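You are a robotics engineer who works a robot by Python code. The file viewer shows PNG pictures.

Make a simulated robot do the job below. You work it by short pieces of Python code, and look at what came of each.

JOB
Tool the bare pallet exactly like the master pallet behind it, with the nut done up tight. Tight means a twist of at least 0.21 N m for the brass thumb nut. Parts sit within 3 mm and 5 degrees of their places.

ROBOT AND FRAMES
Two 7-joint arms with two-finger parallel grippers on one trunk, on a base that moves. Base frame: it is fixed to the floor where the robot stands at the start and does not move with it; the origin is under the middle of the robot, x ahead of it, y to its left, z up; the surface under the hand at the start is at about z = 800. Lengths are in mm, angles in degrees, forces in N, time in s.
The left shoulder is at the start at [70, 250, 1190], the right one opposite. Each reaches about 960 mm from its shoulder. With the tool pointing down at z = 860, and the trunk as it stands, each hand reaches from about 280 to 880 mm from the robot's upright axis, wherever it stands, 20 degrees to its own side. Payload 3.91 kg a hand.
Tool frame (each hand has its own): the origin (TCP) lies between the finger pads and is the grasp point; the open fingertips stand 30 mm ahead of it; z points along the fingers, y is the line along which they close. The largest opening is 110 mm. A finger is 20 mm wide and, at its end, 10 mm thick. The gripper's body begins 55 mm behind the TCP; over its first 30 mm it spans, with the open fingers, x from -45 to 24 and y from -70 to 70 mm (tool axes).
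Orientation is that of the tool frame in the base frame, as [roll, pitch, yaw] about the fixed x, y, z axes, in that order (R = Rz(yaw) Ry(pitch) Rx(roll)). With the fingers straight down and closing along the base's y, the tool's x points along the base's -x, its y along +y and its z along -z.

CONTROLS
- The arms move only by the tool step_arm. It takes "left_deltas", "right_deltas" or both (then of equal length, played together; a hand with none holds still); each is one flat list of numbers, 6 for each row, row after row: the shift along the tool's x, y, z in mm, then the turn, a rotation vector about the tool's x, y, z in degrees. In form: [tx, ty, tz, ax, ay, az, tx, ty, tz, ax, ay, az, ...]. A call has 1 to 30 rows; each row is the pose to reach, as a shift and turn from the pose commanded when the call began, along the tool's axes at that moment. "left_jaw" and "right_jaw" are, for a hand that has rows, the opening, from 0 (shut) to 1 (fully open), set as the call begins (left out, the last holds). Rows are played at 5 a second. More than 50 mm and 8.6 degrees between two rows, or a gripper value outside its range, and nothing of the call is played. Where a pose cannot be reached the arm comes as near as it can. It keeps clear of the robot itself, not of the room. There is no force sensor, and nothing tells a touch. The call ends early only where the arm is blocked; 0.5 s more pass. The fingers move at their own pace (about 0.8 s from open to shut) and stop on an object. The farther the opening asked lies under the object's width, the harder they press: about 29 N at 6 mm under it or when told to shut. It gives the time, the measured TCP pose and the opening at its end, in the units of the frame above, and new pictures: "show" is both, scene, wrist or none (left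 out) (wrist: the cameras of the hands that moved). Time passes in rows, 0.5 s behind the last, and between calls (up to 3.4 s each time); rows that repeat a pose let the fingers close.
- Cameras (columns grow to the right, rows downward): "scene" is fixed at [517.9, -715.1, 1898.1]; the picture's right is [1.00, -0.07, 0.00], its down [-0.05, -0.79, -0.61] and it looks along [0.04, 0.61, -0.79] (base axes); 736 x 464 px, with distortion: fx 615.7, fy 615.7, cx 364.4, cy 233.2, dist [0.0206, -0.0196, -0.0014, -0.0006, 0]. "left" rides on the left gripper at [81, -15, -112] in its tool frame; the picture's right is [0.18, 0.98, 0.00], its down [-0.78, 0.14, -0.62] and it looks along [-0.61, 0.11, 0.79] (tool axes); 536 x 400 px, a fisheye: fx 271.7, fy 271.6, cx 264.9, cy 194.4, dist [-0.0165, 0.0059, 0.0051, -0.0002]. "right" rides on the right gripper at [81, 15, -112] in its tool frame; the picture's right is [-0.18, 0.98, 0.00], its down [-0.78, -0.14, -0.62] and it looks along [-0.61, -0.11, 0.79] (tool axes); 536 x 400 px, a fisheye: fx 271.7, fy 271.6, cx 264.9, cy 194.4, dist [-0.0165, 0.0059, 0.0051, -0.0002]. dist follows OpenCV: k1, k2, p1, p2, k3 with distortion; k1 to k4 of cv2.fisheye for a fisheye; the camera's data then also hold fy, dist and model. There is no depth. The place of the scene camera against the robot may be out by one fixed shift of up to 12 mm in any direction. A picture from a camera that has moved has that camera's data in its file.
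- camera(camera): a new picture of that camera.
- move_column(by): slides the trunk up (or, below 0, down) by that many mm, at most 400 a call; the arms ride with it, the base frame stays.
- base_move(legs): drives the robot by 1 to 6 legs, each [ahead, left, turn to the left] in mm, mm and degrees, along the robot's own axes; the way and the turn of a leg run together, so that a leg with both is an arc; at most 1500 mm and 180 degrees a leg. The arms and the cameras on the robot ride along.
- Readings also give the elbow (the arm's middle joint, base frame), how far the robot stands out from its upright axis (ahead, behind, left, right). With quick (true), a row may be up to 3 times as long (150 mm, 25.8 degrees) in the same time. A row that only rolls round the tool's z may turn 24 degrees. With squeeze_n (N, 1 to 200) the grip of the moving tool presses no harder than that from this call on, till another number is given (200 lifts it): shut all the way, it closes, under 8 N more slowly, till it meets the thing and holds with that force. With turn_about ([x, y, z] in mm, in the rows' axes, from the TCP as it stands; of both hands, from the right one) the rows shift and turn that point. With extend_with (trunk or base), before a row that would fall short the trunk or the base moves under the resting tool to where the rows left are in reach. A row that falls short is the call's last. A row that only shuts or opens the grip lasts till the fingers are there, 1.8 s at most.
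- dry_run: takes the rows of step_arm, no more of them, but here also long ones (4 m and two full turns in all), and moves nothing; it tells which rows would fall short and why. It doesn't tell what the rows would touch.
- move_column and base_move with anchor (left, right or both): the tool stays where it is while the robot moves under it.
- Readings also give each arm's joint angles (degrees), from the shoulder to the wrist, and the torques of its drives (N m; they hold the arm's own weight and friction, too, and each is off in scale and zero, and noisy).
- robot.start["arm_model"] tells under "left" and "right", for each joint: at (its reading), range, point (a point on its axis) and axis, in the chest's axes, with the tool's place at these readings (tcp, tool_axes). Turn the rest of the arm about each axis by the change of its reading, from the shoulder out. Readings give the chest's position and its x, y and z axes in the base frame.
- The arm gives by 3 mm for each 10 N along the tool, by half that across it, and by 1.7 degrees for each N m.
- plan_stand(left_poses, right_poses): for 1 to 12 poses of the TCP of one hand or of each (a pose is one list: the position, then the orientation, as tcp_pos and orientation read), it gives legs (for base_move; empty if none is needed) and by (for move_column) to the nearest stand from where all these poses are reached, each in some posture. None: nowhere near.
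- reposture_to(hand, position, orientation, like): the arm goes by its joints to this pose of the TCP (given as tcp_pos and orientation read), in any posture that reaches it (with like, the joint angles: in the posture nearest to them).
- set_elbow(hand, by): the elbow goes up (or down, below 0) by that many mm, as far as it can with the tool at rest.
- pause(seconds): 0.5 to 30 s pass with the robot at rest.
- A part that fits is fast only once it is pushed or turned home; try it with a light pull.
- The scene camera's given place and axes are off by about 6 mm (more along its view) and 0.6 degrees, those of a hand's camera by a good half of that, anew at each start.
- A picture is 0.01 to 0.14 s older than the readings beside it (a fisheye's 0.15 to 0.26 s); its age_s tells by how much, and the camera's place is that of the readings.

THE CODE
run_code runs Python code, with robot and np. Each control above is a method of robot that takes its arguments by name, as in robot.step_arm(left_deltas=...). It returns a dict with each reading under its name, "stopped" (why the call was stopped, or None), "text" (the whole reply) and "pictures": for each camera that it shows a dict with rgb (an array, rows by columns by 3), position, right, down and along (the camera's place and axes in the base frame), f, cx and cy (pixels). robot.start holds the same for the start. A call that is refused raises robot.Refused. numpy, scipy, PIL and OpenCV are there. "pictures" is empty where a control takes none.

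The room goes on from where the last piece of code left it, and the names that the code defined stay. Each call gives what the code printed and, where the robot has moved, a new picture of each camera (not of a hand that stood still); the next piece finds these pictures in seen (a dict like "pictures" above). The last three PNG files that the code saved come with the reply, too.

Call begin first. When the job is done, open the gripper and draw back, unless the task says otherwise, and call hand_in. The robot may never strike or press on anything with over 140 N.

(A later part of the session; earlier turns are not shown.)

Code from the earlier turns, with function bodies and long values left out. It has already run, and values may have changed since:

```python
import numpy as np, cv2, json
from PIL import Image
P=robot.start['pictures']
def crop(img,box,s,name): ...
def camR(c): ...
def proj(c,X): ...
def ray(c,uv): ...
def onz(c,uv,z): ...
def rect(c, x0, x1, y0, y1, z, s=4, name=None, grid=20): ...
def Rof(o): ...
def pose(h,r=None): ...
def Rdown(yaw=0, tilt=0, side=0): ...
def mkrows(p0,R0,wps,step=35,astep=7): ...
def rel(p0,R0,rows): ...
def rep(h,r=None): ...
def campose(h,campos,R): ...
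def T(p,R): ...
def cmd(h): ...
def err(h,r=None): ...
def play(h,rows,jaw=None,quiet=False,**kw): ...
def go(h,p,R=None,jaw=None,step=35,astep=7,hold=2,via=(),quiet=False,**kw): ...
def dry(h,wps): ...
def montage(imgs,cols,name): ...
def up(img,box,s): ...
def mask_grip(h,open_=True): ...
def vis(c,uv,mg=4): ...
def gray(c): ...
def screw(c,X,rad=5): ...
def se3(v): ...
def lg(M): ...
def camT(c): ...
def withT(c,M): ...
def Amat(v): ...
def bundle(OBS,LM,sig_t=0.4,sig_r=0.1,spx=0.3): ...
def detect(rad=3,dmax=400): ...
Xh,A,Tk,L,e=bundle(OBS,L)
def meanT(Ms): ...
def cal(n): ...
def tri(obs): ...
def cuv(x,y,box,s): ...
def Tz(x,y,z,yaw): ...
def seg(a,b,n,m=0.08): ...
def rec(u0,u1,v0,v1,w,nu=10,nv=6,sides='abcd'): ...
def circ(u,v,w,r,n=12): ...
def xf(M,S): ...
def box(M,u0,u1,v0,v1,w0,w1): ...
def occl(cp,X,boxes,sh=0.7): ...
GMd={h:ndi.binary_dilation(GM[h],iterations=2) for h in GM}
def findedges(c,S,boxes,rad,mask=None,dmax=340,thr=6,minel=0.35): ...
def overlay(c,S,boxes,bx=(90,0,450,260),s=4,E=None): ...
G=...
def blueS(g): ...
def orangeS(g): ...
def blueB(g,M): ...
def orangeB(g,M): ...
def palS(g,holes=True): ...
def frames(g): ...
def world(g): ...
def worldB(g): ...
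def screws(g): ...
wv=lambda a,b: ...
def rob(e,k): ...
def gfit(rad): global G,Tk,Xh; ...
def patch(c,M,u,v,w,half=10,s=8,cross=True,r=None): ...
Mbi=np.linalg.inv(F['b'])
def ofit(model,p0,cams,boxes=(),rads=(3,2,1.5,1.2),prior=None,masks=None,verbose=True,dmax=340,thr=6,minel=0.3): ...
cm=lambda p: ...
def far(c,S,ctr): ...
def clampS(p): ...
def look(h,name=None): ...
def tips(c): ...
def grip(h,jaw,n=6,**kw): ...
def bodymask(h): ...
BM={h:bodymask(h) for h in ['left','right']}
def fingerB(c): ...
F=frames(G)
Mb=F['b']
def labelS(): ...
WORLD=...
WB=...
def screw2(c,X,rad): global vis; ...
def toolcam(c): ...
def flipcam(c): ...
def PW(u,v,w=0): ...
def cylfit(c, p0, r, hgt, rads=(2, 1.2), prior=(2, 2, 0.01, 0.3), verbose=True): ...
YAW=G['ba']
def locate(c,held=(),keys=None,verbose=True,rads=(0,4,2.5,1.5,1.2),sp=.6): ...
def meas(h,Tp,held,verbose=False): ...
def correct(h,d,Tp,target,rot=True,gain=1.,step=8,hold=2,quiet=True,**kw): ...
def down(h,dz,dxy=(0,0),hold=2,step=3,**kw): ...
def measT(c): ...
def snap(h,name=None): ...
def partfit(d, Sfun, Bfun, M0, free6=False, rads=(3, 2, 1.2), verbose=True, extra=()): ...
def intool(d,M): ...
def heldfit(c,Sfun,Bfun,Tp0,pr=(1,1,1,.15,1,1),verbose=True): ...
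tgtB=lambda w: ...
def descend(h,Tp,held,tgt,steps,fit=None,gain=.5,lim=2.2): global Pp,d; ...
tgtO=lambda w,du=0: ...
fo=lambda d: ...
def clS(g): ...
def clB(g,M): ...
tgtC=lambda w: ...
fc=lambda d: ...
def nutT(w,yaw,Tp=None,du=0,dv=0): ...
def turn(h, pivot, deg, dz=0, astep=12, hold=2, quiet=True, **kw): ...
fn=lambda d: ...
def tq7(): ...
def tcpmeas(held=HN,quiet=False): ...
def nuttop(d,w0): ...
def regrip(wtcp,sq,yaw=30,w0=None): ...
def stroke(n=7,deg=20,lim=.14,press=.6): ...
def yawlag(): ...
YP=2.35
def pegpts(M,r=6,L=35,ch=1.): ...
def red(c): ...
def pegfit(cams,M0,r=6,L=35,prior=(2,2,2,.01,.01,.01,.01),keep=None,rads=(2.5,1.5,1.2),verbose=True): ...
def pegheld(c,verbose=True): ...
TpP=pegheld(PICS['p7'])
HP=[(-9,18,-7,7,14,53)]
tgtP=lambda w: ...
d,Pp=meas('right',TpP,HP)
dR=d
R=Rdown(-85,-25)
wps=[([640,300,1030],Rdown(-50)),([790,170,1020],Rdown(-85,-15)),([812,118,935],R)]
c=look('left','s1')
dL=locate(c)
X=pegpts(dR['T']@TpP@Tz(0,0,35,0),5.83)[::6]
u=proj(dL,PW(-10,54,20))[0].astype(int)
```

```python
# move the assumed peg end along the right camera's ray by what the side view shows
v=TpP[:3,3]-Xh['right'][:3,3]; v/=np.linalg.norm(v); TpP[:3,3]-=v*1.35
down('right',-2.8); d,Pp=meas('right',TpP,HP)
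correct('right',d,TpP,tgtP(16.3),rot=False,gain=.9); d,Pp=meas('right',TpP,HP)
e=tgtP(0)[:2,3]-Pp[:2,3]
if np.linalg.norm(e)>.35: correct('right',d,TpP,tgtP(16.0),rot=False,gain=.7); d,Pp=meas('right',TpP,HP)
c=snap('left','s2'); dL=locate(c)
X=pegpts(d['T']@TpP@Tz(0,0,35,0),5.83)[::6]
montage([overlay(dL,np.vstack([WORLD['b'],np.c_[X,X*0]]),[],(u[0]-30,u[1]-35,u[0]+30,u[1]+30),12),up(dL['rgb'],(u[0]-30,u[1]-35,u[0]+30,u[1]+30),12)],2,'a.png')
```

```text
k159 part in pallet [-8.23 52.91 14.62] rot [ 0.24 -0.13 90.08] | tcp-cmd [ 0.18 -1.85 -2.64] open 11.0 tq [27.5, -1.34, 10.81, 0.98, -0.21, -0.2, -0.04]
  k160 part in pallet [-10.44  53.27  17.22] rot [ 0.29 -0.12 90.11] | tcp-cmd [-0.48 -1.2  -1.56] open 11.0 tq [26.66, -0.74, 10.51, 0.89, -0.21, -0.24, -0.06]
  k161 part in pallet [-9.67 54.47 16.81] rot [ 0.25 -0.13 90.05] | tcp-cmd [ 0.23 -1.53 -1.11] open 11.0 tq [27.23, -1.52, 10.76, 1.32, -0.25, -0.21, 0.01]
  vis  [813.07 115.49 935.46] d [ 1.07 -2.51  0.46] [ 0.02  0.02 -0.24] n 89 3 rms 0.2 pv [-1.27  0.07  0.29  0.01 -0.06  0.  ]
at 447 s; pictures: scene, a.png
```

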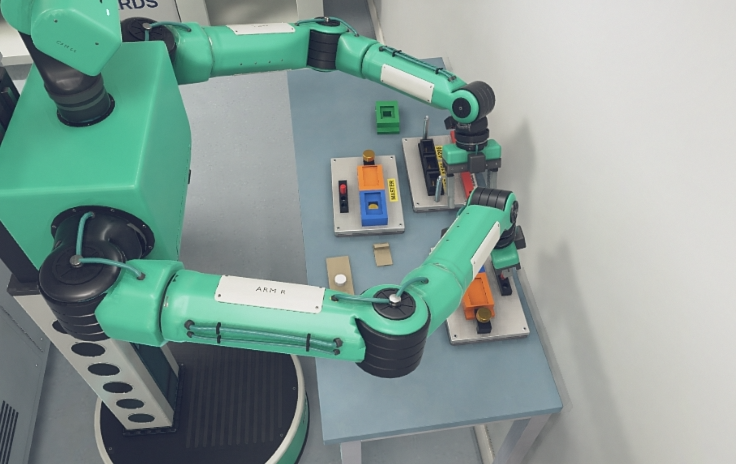

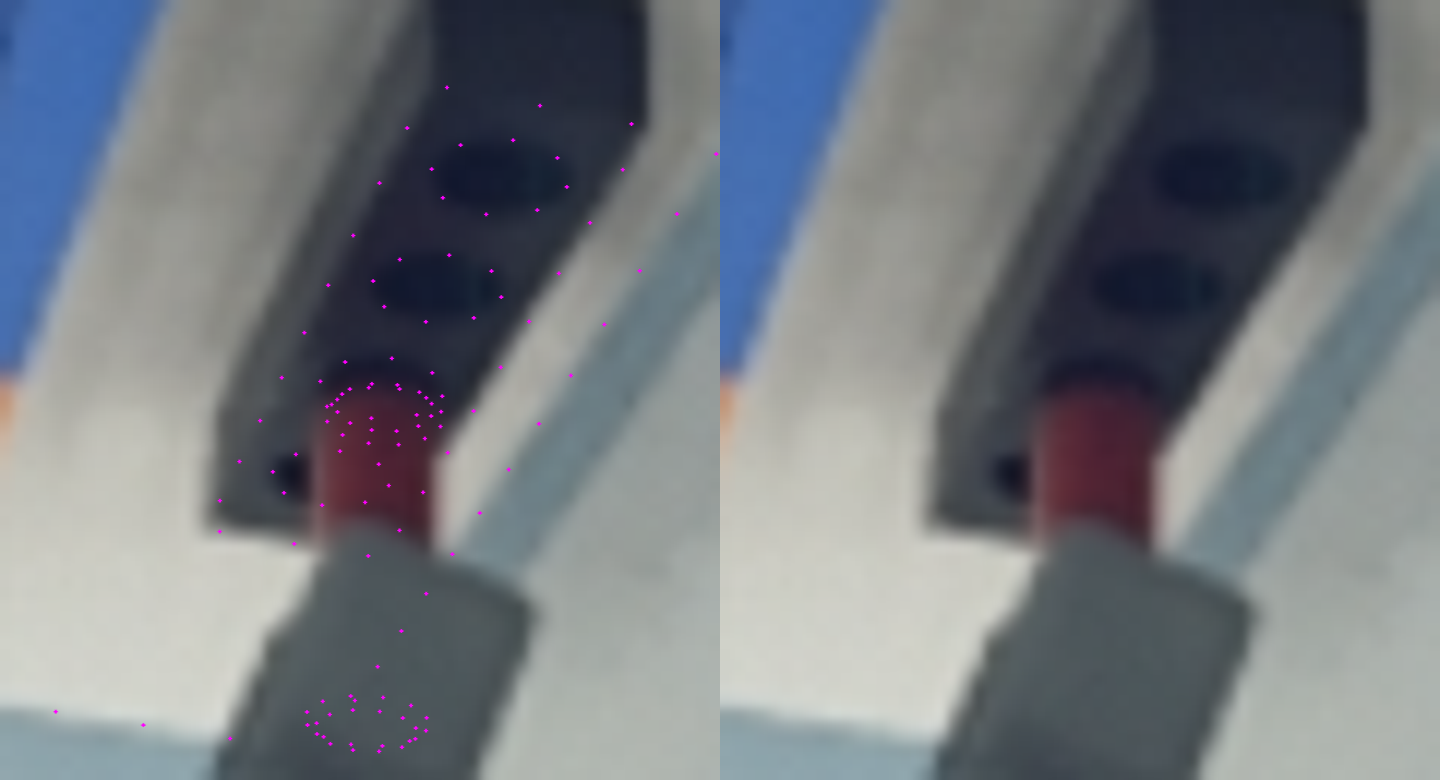

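```python
descend('right',TpP,HP,tgtP(0)[:3,3]+[0,.25,0],[1.2,1.2,1.2,1.2,1.5,1.5],pegheld,gain=.3,lim=2.4)
```

```text
k162 part in pallet [-9.96 53.71 15.28] rot [ 0.37 -0.08 90.12] | tcp-cmd [-0.5  -1.44 -1.45] open 11.0 tq [26.73, -0.35, 10.79, 0.93, -0.16, -0.25, -0.07]
    peg top [-2.94  0.04 17.43] bottom [ 8.28  0.03 50.58] tilt [-0.01 -1.3 ]
  k163 part in pallet [-10.2   53.85  13.83] rot [ 0.33 -0.04 90.11] | tcp-cmd [-0.49 -1.19 -1.69] open 11.0 tq [27.42, -0.89, 10.73, 1.34, -0.21, -0.19, -0.04]
    peg top [-2.89  0.05 17.42] bottom [ 8.37  0.01 50.55] tilt [-0.07 -1.23]
  k164 part in pallet [-9.84 53.96 13.16] rot [ 0.31 -0.1  90.05] | tcp-cmd [-0.51 -1.4  -1.17] open 11.0 tq [26.86, -1.38, 10.35, 1.51, -0.14, -0.15, -0.02]
    peg top [-2.86  0.03 17.4 ] bottom [ 8.33  0.05 50.57] tilt [ 0.03 -1.36]
  k165 part in pallet [-9.91 54.24 11.81] rot [ 0.24 -0.18 90.01] | tcp-cmd [-0.34 -1.26 -1.31] open 11.0 tq [26.78, -1.55, 10.96, 1.79, 0.03, -0.38, -0.04]
    peg top [-3.4  -0.09 17.6 ] bottom [ 7.73 -0.15 50.78] tilt [-0.09 -1.46]
  k166 part in pallet [-10.07  54.34  10.91] rot [ 0.14 -0.22 89.93] | tcp-cmd [-0.21 -1.   -0.71] open 11.0 tq [26.79, -2.55, 11.08, 1.65, -0.03, -0.48, -0.03]
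    peg top [-3.7  -0.22 17.71] bottom [ 7.06 -0.28 51.01] tilt [-0.1 -2.1]
  k167 part in pallet [-9.71 55.09  8.21] rot [ 0.2  -0.29 90.17] | tcp-cmd [ 0.51 -1.3  -1.92] open 11.0 tq [26.9, -2.49, 10.96, 1.43, -0.04, -0.59, -0.01]
    peg top [-2.27  0.23 17.19] bottom [ 9.84  0.21 50.03] tilt [-0.03  0.24]
at 451 s; pictures: scene, right
```

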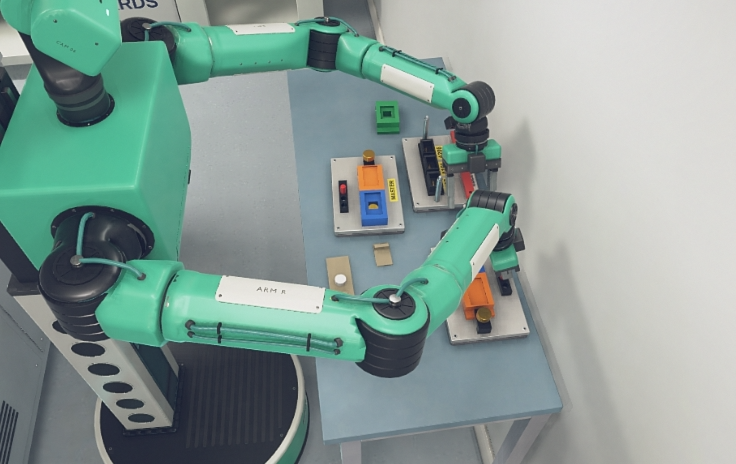

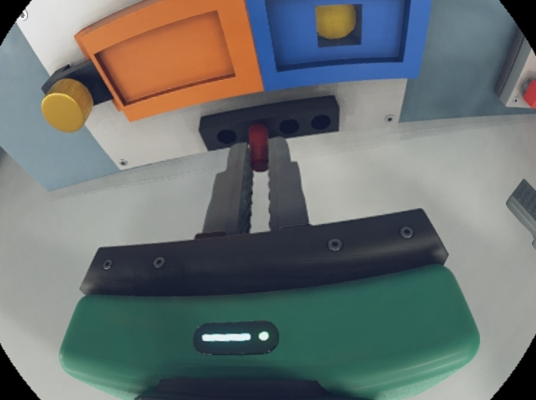

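```python
descend('right',TpP,HP,tgtP(0)[:3,3]+[0,.6,0],[2,2,2,1.5,1.5,1.5,1.5,1.2],None,gain=.15,lim=3.6)
```

```text
k168 part in pallet [-10.05  54.55   7.8 ] rot [ 0.21 -0.22 90.06] | tcp-cmd [ 0.06 -1.05 -0.33] open 11.0 tq [26.59, -2.82, 10.88, 1.47, -0.12, -0.67, -0.01]
  k169 part in pallet [-9.69 54.94  4.47] rot [ 0.23 -0.27 90.16] | tcp-cmd [ 0.42 -1.36 -1.66] open 11.0 tq [26.49, -2.39, 10.91, 1.46, -0.1, -0.67, 0.03]
  k170 part in pallet [-9.65 54.84  2.44] rot [ 0.27 -0.27 90.09] | tcp-cmd [ 0.36 -1.45 -1.7 ] open 11.0 tq [26.72, -2.46, 11.1, 1.58, -0.06, -0.68, -0.04]
  k171 part in pallet [-9.57 54.7   0.65] rot [ 0.26 -0.24 90.06] | tcp-cmd [ 0.27 -1.57 -1.98] open 11.0 tq [26.56, -2.65, 10.89, 1.54, -0.07, -0.66, -0.03]
  k172 part in pallet [-9.57 54.6  -0.02] rot [ 0.28 -0.31 90.06] | tcp-cmd [ 0.14 -1.61 -1.16] open 11.0 tq [25.68, -2.49, 10.38, 1.64, 0.09, -0.56, -0.05]
  k173 part in pallet [-9.58 54.64 -0.15] rot [ 0.33 -0.34 90.03] | tcp-cmd [ 0.14 -1.65  0.2 ] open 11.0 tq [24.66, -2.53, 9.63, 1.76, 0.05, -0.58, -0.01]
  k174 part in pallet [-9.48 54.57 -0.21] rot [ 0.38 -0.45 89.93] | tcp-cmd [-0.   -1.76  1.64] open 11.0 tq [22.49, -2.75, 8.36, 1.66, 0.27, -0.52, -0.07]
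  k175 part in pallet [-9.51 54.62 -0.23] rot [ 0.41 -0.47 89.94] | tcp-cmd [ 0.01 -1.8   2.81] open 11.0 tq [21.26, -2.52, 8.02, 1.66, 0.27, -0.56, 0.0]
stall, lag 4.76
at 457 s; pictures: scene, right
```

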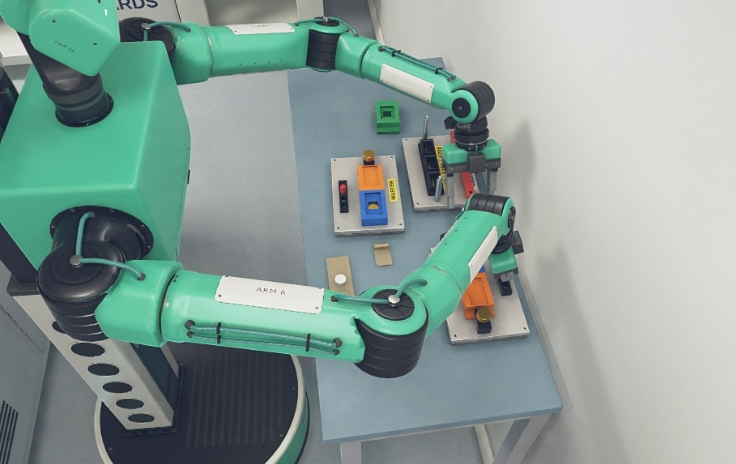

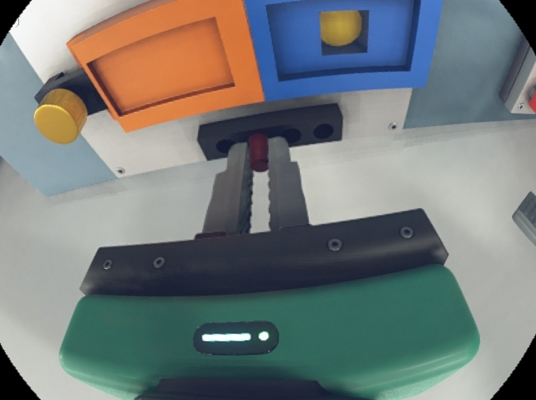

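```python
down('right',-3.8); grip('right',34/110,4,quiet=True)
p,R=cmd('right'); go('right',p+[-14,0,40],R,step=10,quiet=True)
go('left',[600,330,1030],Rdown(-30),via=[([790,170,1020],Rdown(-85,-15)),([660,280,1030],Rdown(-60))],jaw=1.0,step=30)
vv=[('f1',[790,-50,935],Rdown(YP,-12)),('f2',[800,-50,955],Rdown(YP,10)),('f3',[800,-80,935],Rdown(-60,5)),('f4',[805,-130,935],Rdown(-90,5)),('f5',[690,-50,900],Rdown(YP,-35))]
dry('right',[(p,R) for n,p,R in vv])
WB['bp']=[box(Mb,-17,-3,47,61,0,35)]
fs=[]
for n,p,R in vv:
    go('right',p,R,jaw=1.0,quiet=True,via=[([740,-80,950],Rdown(-20,-10))] if n=='f5' else []); fs.append(locate(snap('right',n),keys=['b','m','mb','mo']))
ms=[cal(n) for n in ['m1','m2','m3','m4','m5']]
for nm,Mx,cs in (('new',Mb,fs),('master',F['m'],ms)):
    Mi=np.linalg.inv(Mx); print(nm)
    bl=Mx@tgtB(0); orr=Mx@tgtO(0); ex=[box(Mx,68,98,-27,3,20,41),box(Mx,61,107,-25,1,10,20)]
    for lab,Sf,Bf,M0,oth in (('blue',blueS,blueB,bl,orangeB(G,orr)),('orange',orangeS,orangeB,orr,blueB(G,bl))):
        S0=Sf(G); p,E=ofit(lambda p:xf(M0@se3(p),S0),np.zeros(6),cs,boxes=Bf(G,M0)+oth+ex,rads=(2,1.2),prior=[3]*6,verbose=False); print('  ',lab,lg(Mi@M0@se3(p)).round(2))
    M0=Mx@tgtC(.2); p,E=ofit(lambda p:xf(M0@se3(p),clS(G)[:30]),np.zeros(6),cs,boxes=ex[:1]+orangeB(G,orr),rads=(2,1.2),prior=[2,2,2,.1,.1,3],verbose=False); print('   clamp',lg(Mi@M0@se3(p)).round(2))
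    p,E=ofit(lambda p:xf(Mx,cm(p)),[83,-12,40.6,13.7],cs,rads=(2,1.2),verbose=False); print('   nut top',p.round(2))
    Mq,O=pegfit([c for c in cs if not GMd[c['hand']][tuple(proj(c,(Mx@[-10,54,30,1])[:3])[0].astype(int)[::-1].clip(0,[399,535]))]],Mx@Tz(-10,54,35,0),r=5.83,keep=lambda c,X:X[2]>842,verbose=False); print('   peg top',(Mi@Mq)[:3,3].round(2))
def prect(c,M,w,s=4):
    us=np.arange(-125,125,1/s); vs=np.arange(90,-90,-1/s); U,V=np.meshgrid(us,vs)
    uv=proj(c,(np.c_[U.ravel(),V.ravel(),np.full(U.size,w),np.ones(U.size)]@M.T)[:,:3]).astype(np.float32)
    return cv2.remap(c['rgb'],uv[:,0].reshape(U.shape),uv[:,1].reshape(U.shape),cv2.INTER_CUBIC)
montage([prect(fs[1],Mb,20,3),prect(cal('m3'),F['m'],20,3)],2,'a.png')
Image.fromarray(up(fs[4]['rgb'],(130,60,400,220),5)).save('b.png')
```

```text
left t 464.4 cmd [ 600.  330. 1030.] err [-0.6 -1.  -0.7] [-0.05 -0.09  0.2 ] open 109.8 q [77.3, 66.8, -71.7, 121.3, 88.8, -97.9, 23.7] chestz 1201.6
every row is in reach
  vis  [791.04 -48.88 932.67] d [ 1.04  1.12 -2.33] [-0.18 -0.01  0.07] n 76 2 rms 0.22 pv [-0.18 -0.41  0.51 -0.   -0.12 -0.05]
  vis  [799.57 -49.69 954.49] d [-0.43  0.31 -0.51] [-0.05  0.01  0.17] n 68 2 rms 0.21 pv [ 0.96  0.22 -1.73 -0.02 -0.03 -0.01]
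  vis  [800.29 -80.19 934.23] d [ 0.29 -0.19 -0.77] [-0.1  -0.22  0.13] n 64 3 rms 0.14 pv [ 0.91  0.75 -0.29 -0.02  0.   -0.11]
  vis  [ 806.01 -129.95  933.67] d [ 1.01  0.05 -1.33] [-0.13  0.2  -0.06] n 43 1 rms 0.2 pv [ 0.49  1.01  0.28 -0.04 -0.01 -0.02]
  vis  [689.95 -49.76 898.97] d [-0.05  0.24 -1.03] [-0.03  0.26 -0.11] n 27 0 rms 0.14 pv [-0.76 -0.46  0.55  0.02 -0.02 -0.02]
new
   blue [-62.06 -11.77  -0.29  -0.24   0.16  -0.17]
   orange [ 19.27 -12.23  -0.43  -0.03  -0.08  -0.05]
   clamp [ 82.36 -12.19   1.06  -0.    -0.    -1.29]
   nut top [ 83.22 -12.23  40.21  13.61]
   peg top [-10.05  54.21  34.15]
master
   blue [-61.75 -12.02   0.1   -0.01   0.17  -0.  ]
   orange [ 19.42 -12.02  -0.14   0.04   0.03  -0.09]
   clamp [ 83.16 -12.14   0.63  -0.01  -0.    -0.15]
   nut top [ 83.07 -11.91  40.67  13.76]
   peg top [-9.99 53.94 35.23]
at 476 s; pictures: scene, right, left, a.png, b.png
```

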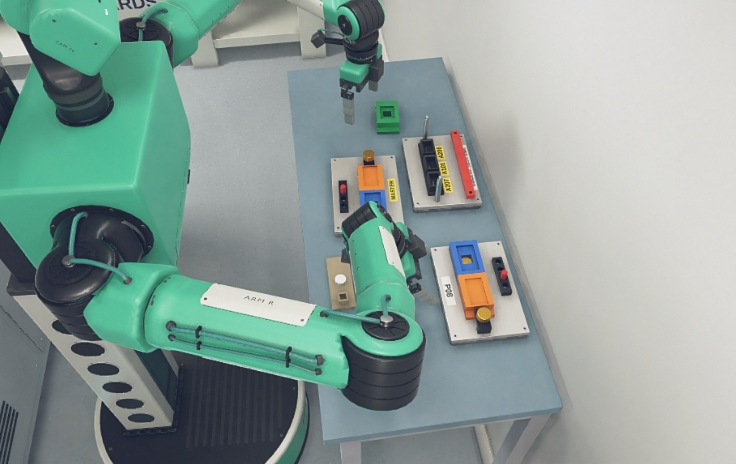

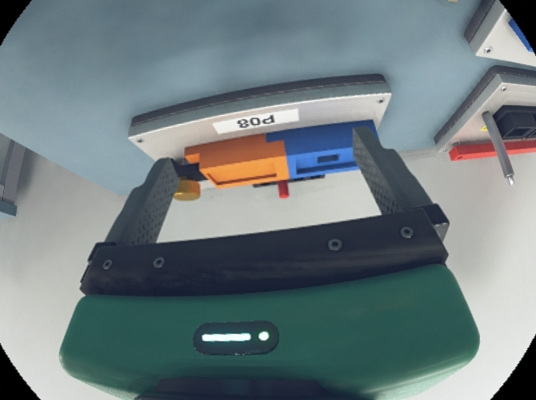

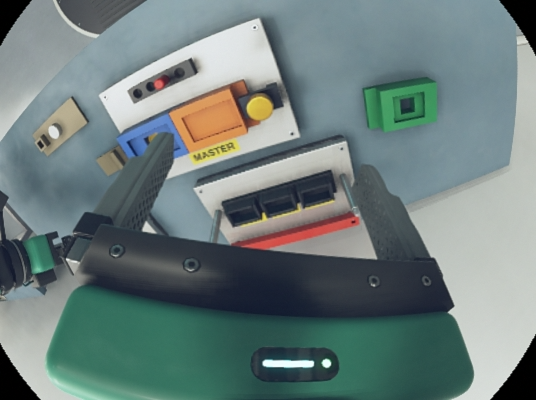

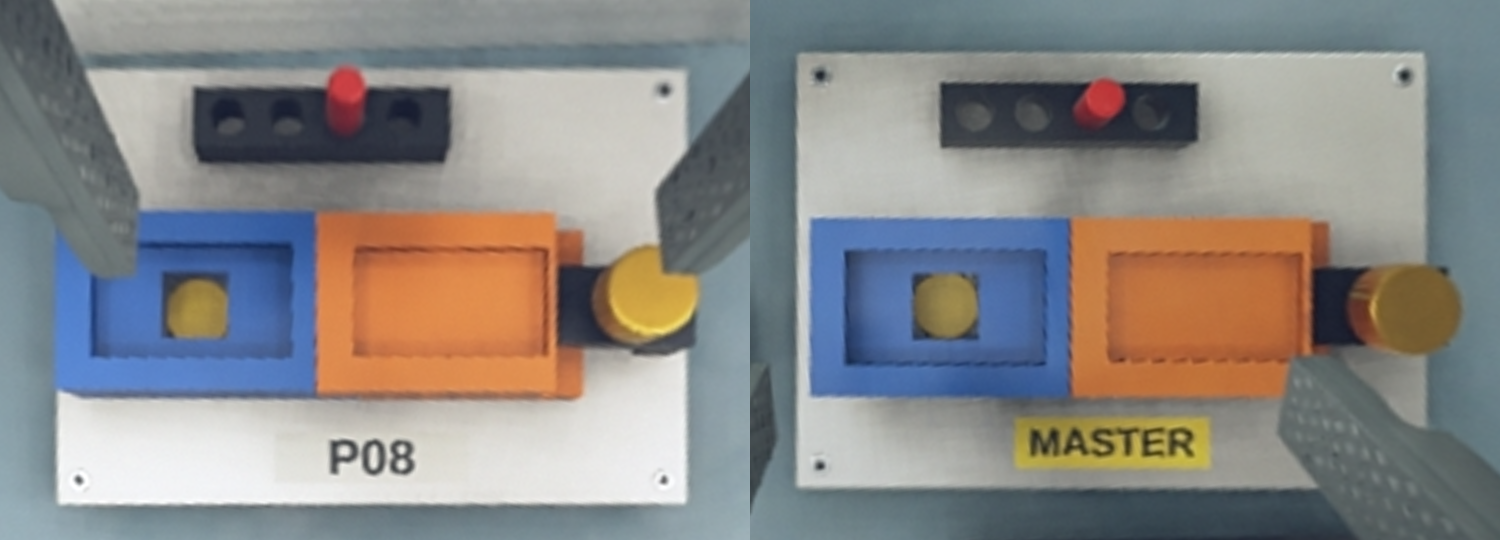

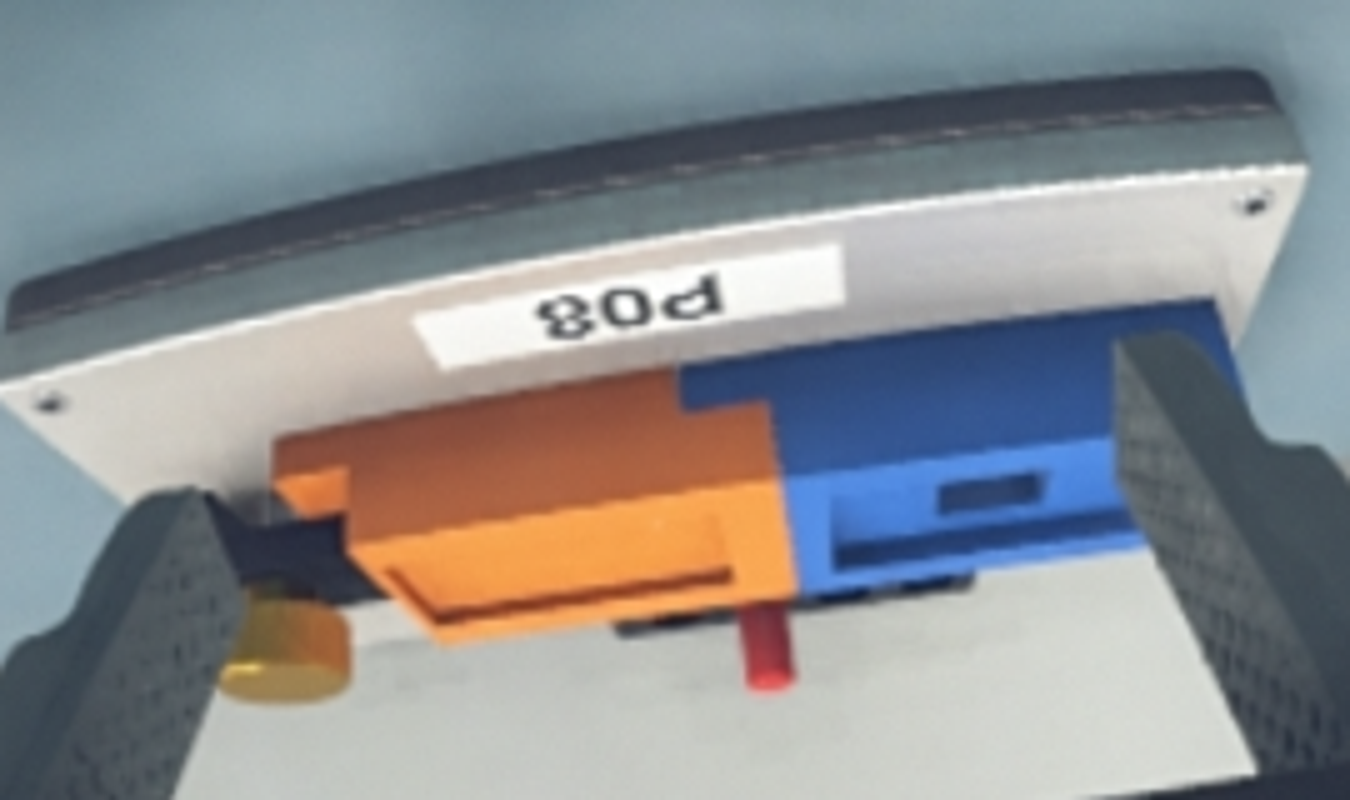

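```python
go('right',[700,-100,950],Rdown(0,-15),quiet=True)
go('right',[803,-200,915],Rdown(YAW,8),via=[([780,-160,950],Rdown(-50,0))],quiet=True)
d=locate(snap('right','f6'),keys=['b','bo'])
M0=Mb@tgtC(.2); p,E=ofit(lambda p:xf(M0@se3(p),clS(G)[:30]),np.zeros(6),[d],boxes=[box(Mb,69,97,-26,2,28,41)]+WB['bo'],rads=(3,2,1.2),prior=[2,2,.1,.1,.1,5],masks=[BM['right']]); print('clamp',lg(Mbi@M0@se3(p)).round(2))
Image.fromarray(patch(d,Mb,83,-12,20.3,45,9)).save('a.png')
go('right',[560,-330,1050],Rdown(0),via=[([780,-210,990],Rdown(-70))],jaw=1.0)
r=robot.pause(seconds=2); s=snap('scene')
montage([up(P['scene']['rgb'],(300,80,560,420),2.6),up(s['rgb'],(300,80,560,420),2.6)],2,'b.png')
```

```text
vis  [ 803.04 -201.02  912.99] d [ 0.04 -1.02 -2.01] [ 0.1   0.21 -0.07] n 31 2 rms 0.22 pv [-0.31  0.32 -0.09 -0.   -0.   -0.04]
[-0.29  0.31 -0.02  0.   -0.   -1.56] sd [0.1  0.14 0.1  0.1  0.1  0.37] n [18] rms 0.23
clamp [ 82.71 -11.69   0.18   0.    -0.    -1.56]
right t 483.7 cmd [ 560. -330. 1050.] err [ 1.1 -0.2 -0.3] [ 0.2 -0.3  0. ] open 109.8 q [112.0, 71.4, -109.8, 127.8, -84.1, 86.4, -125.0] chestz 1211.3
at 486 s; pictures: scene, right, a.png, b.png
```

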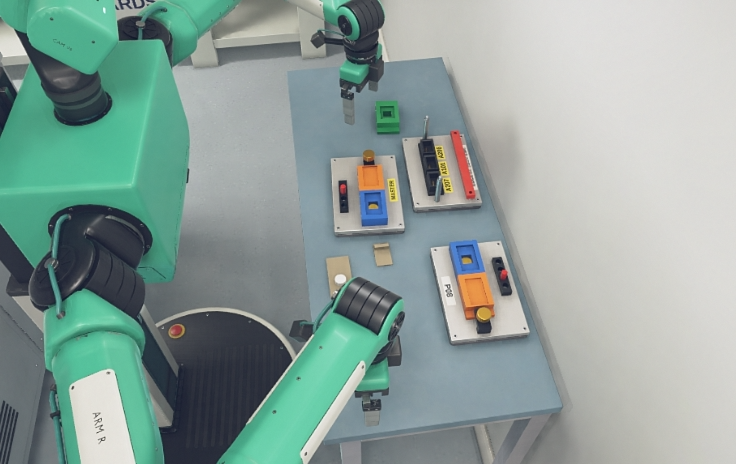

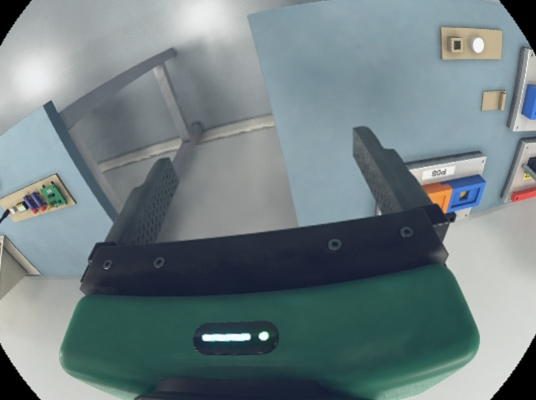

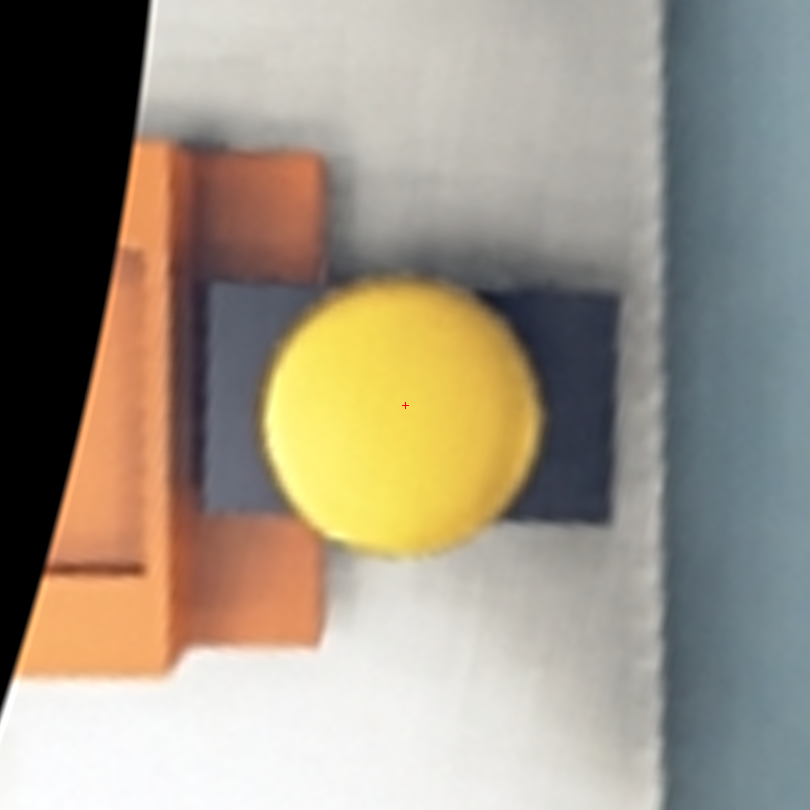

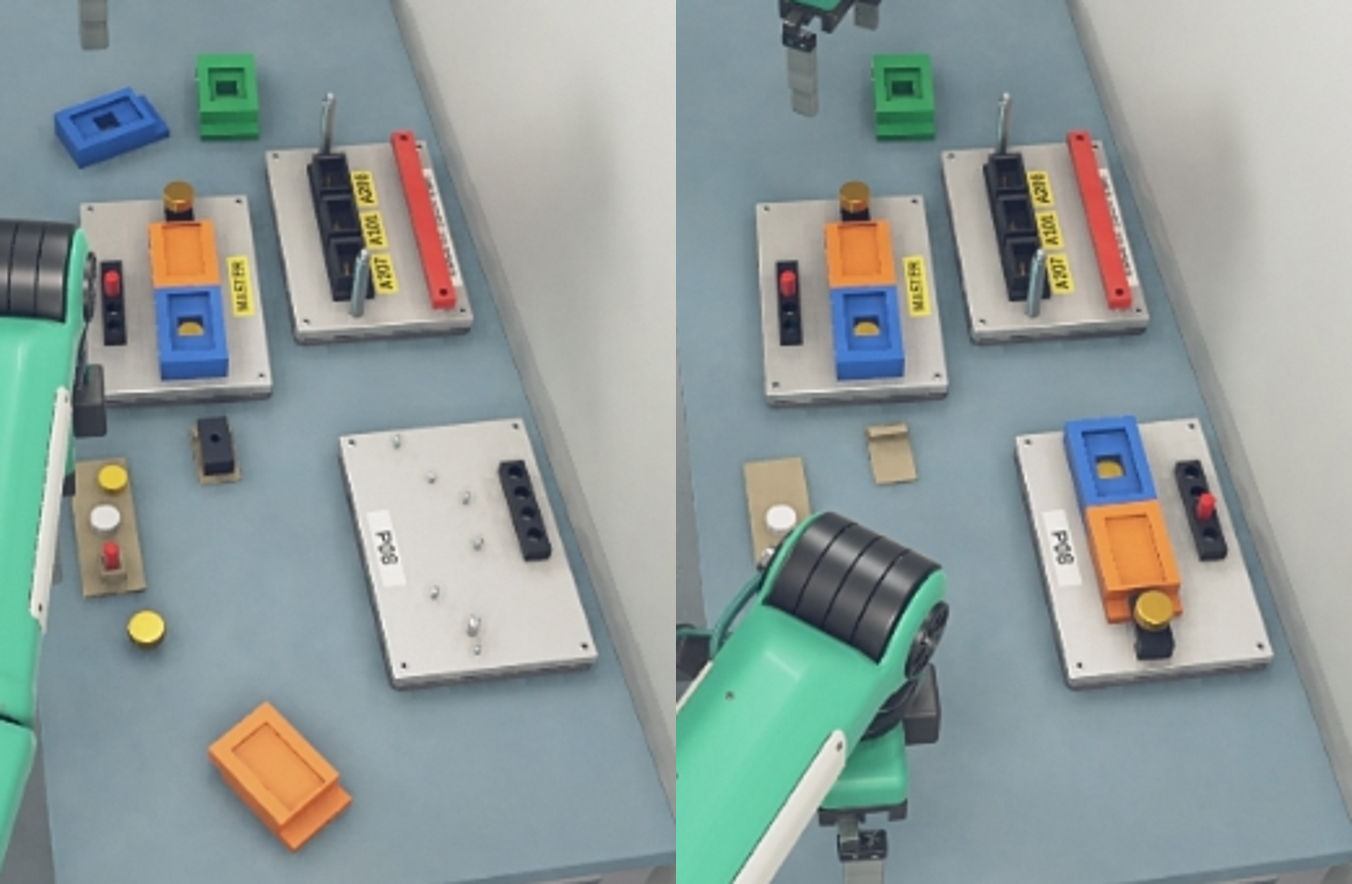

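Request:
hand_in()

```text
Handed in.
```

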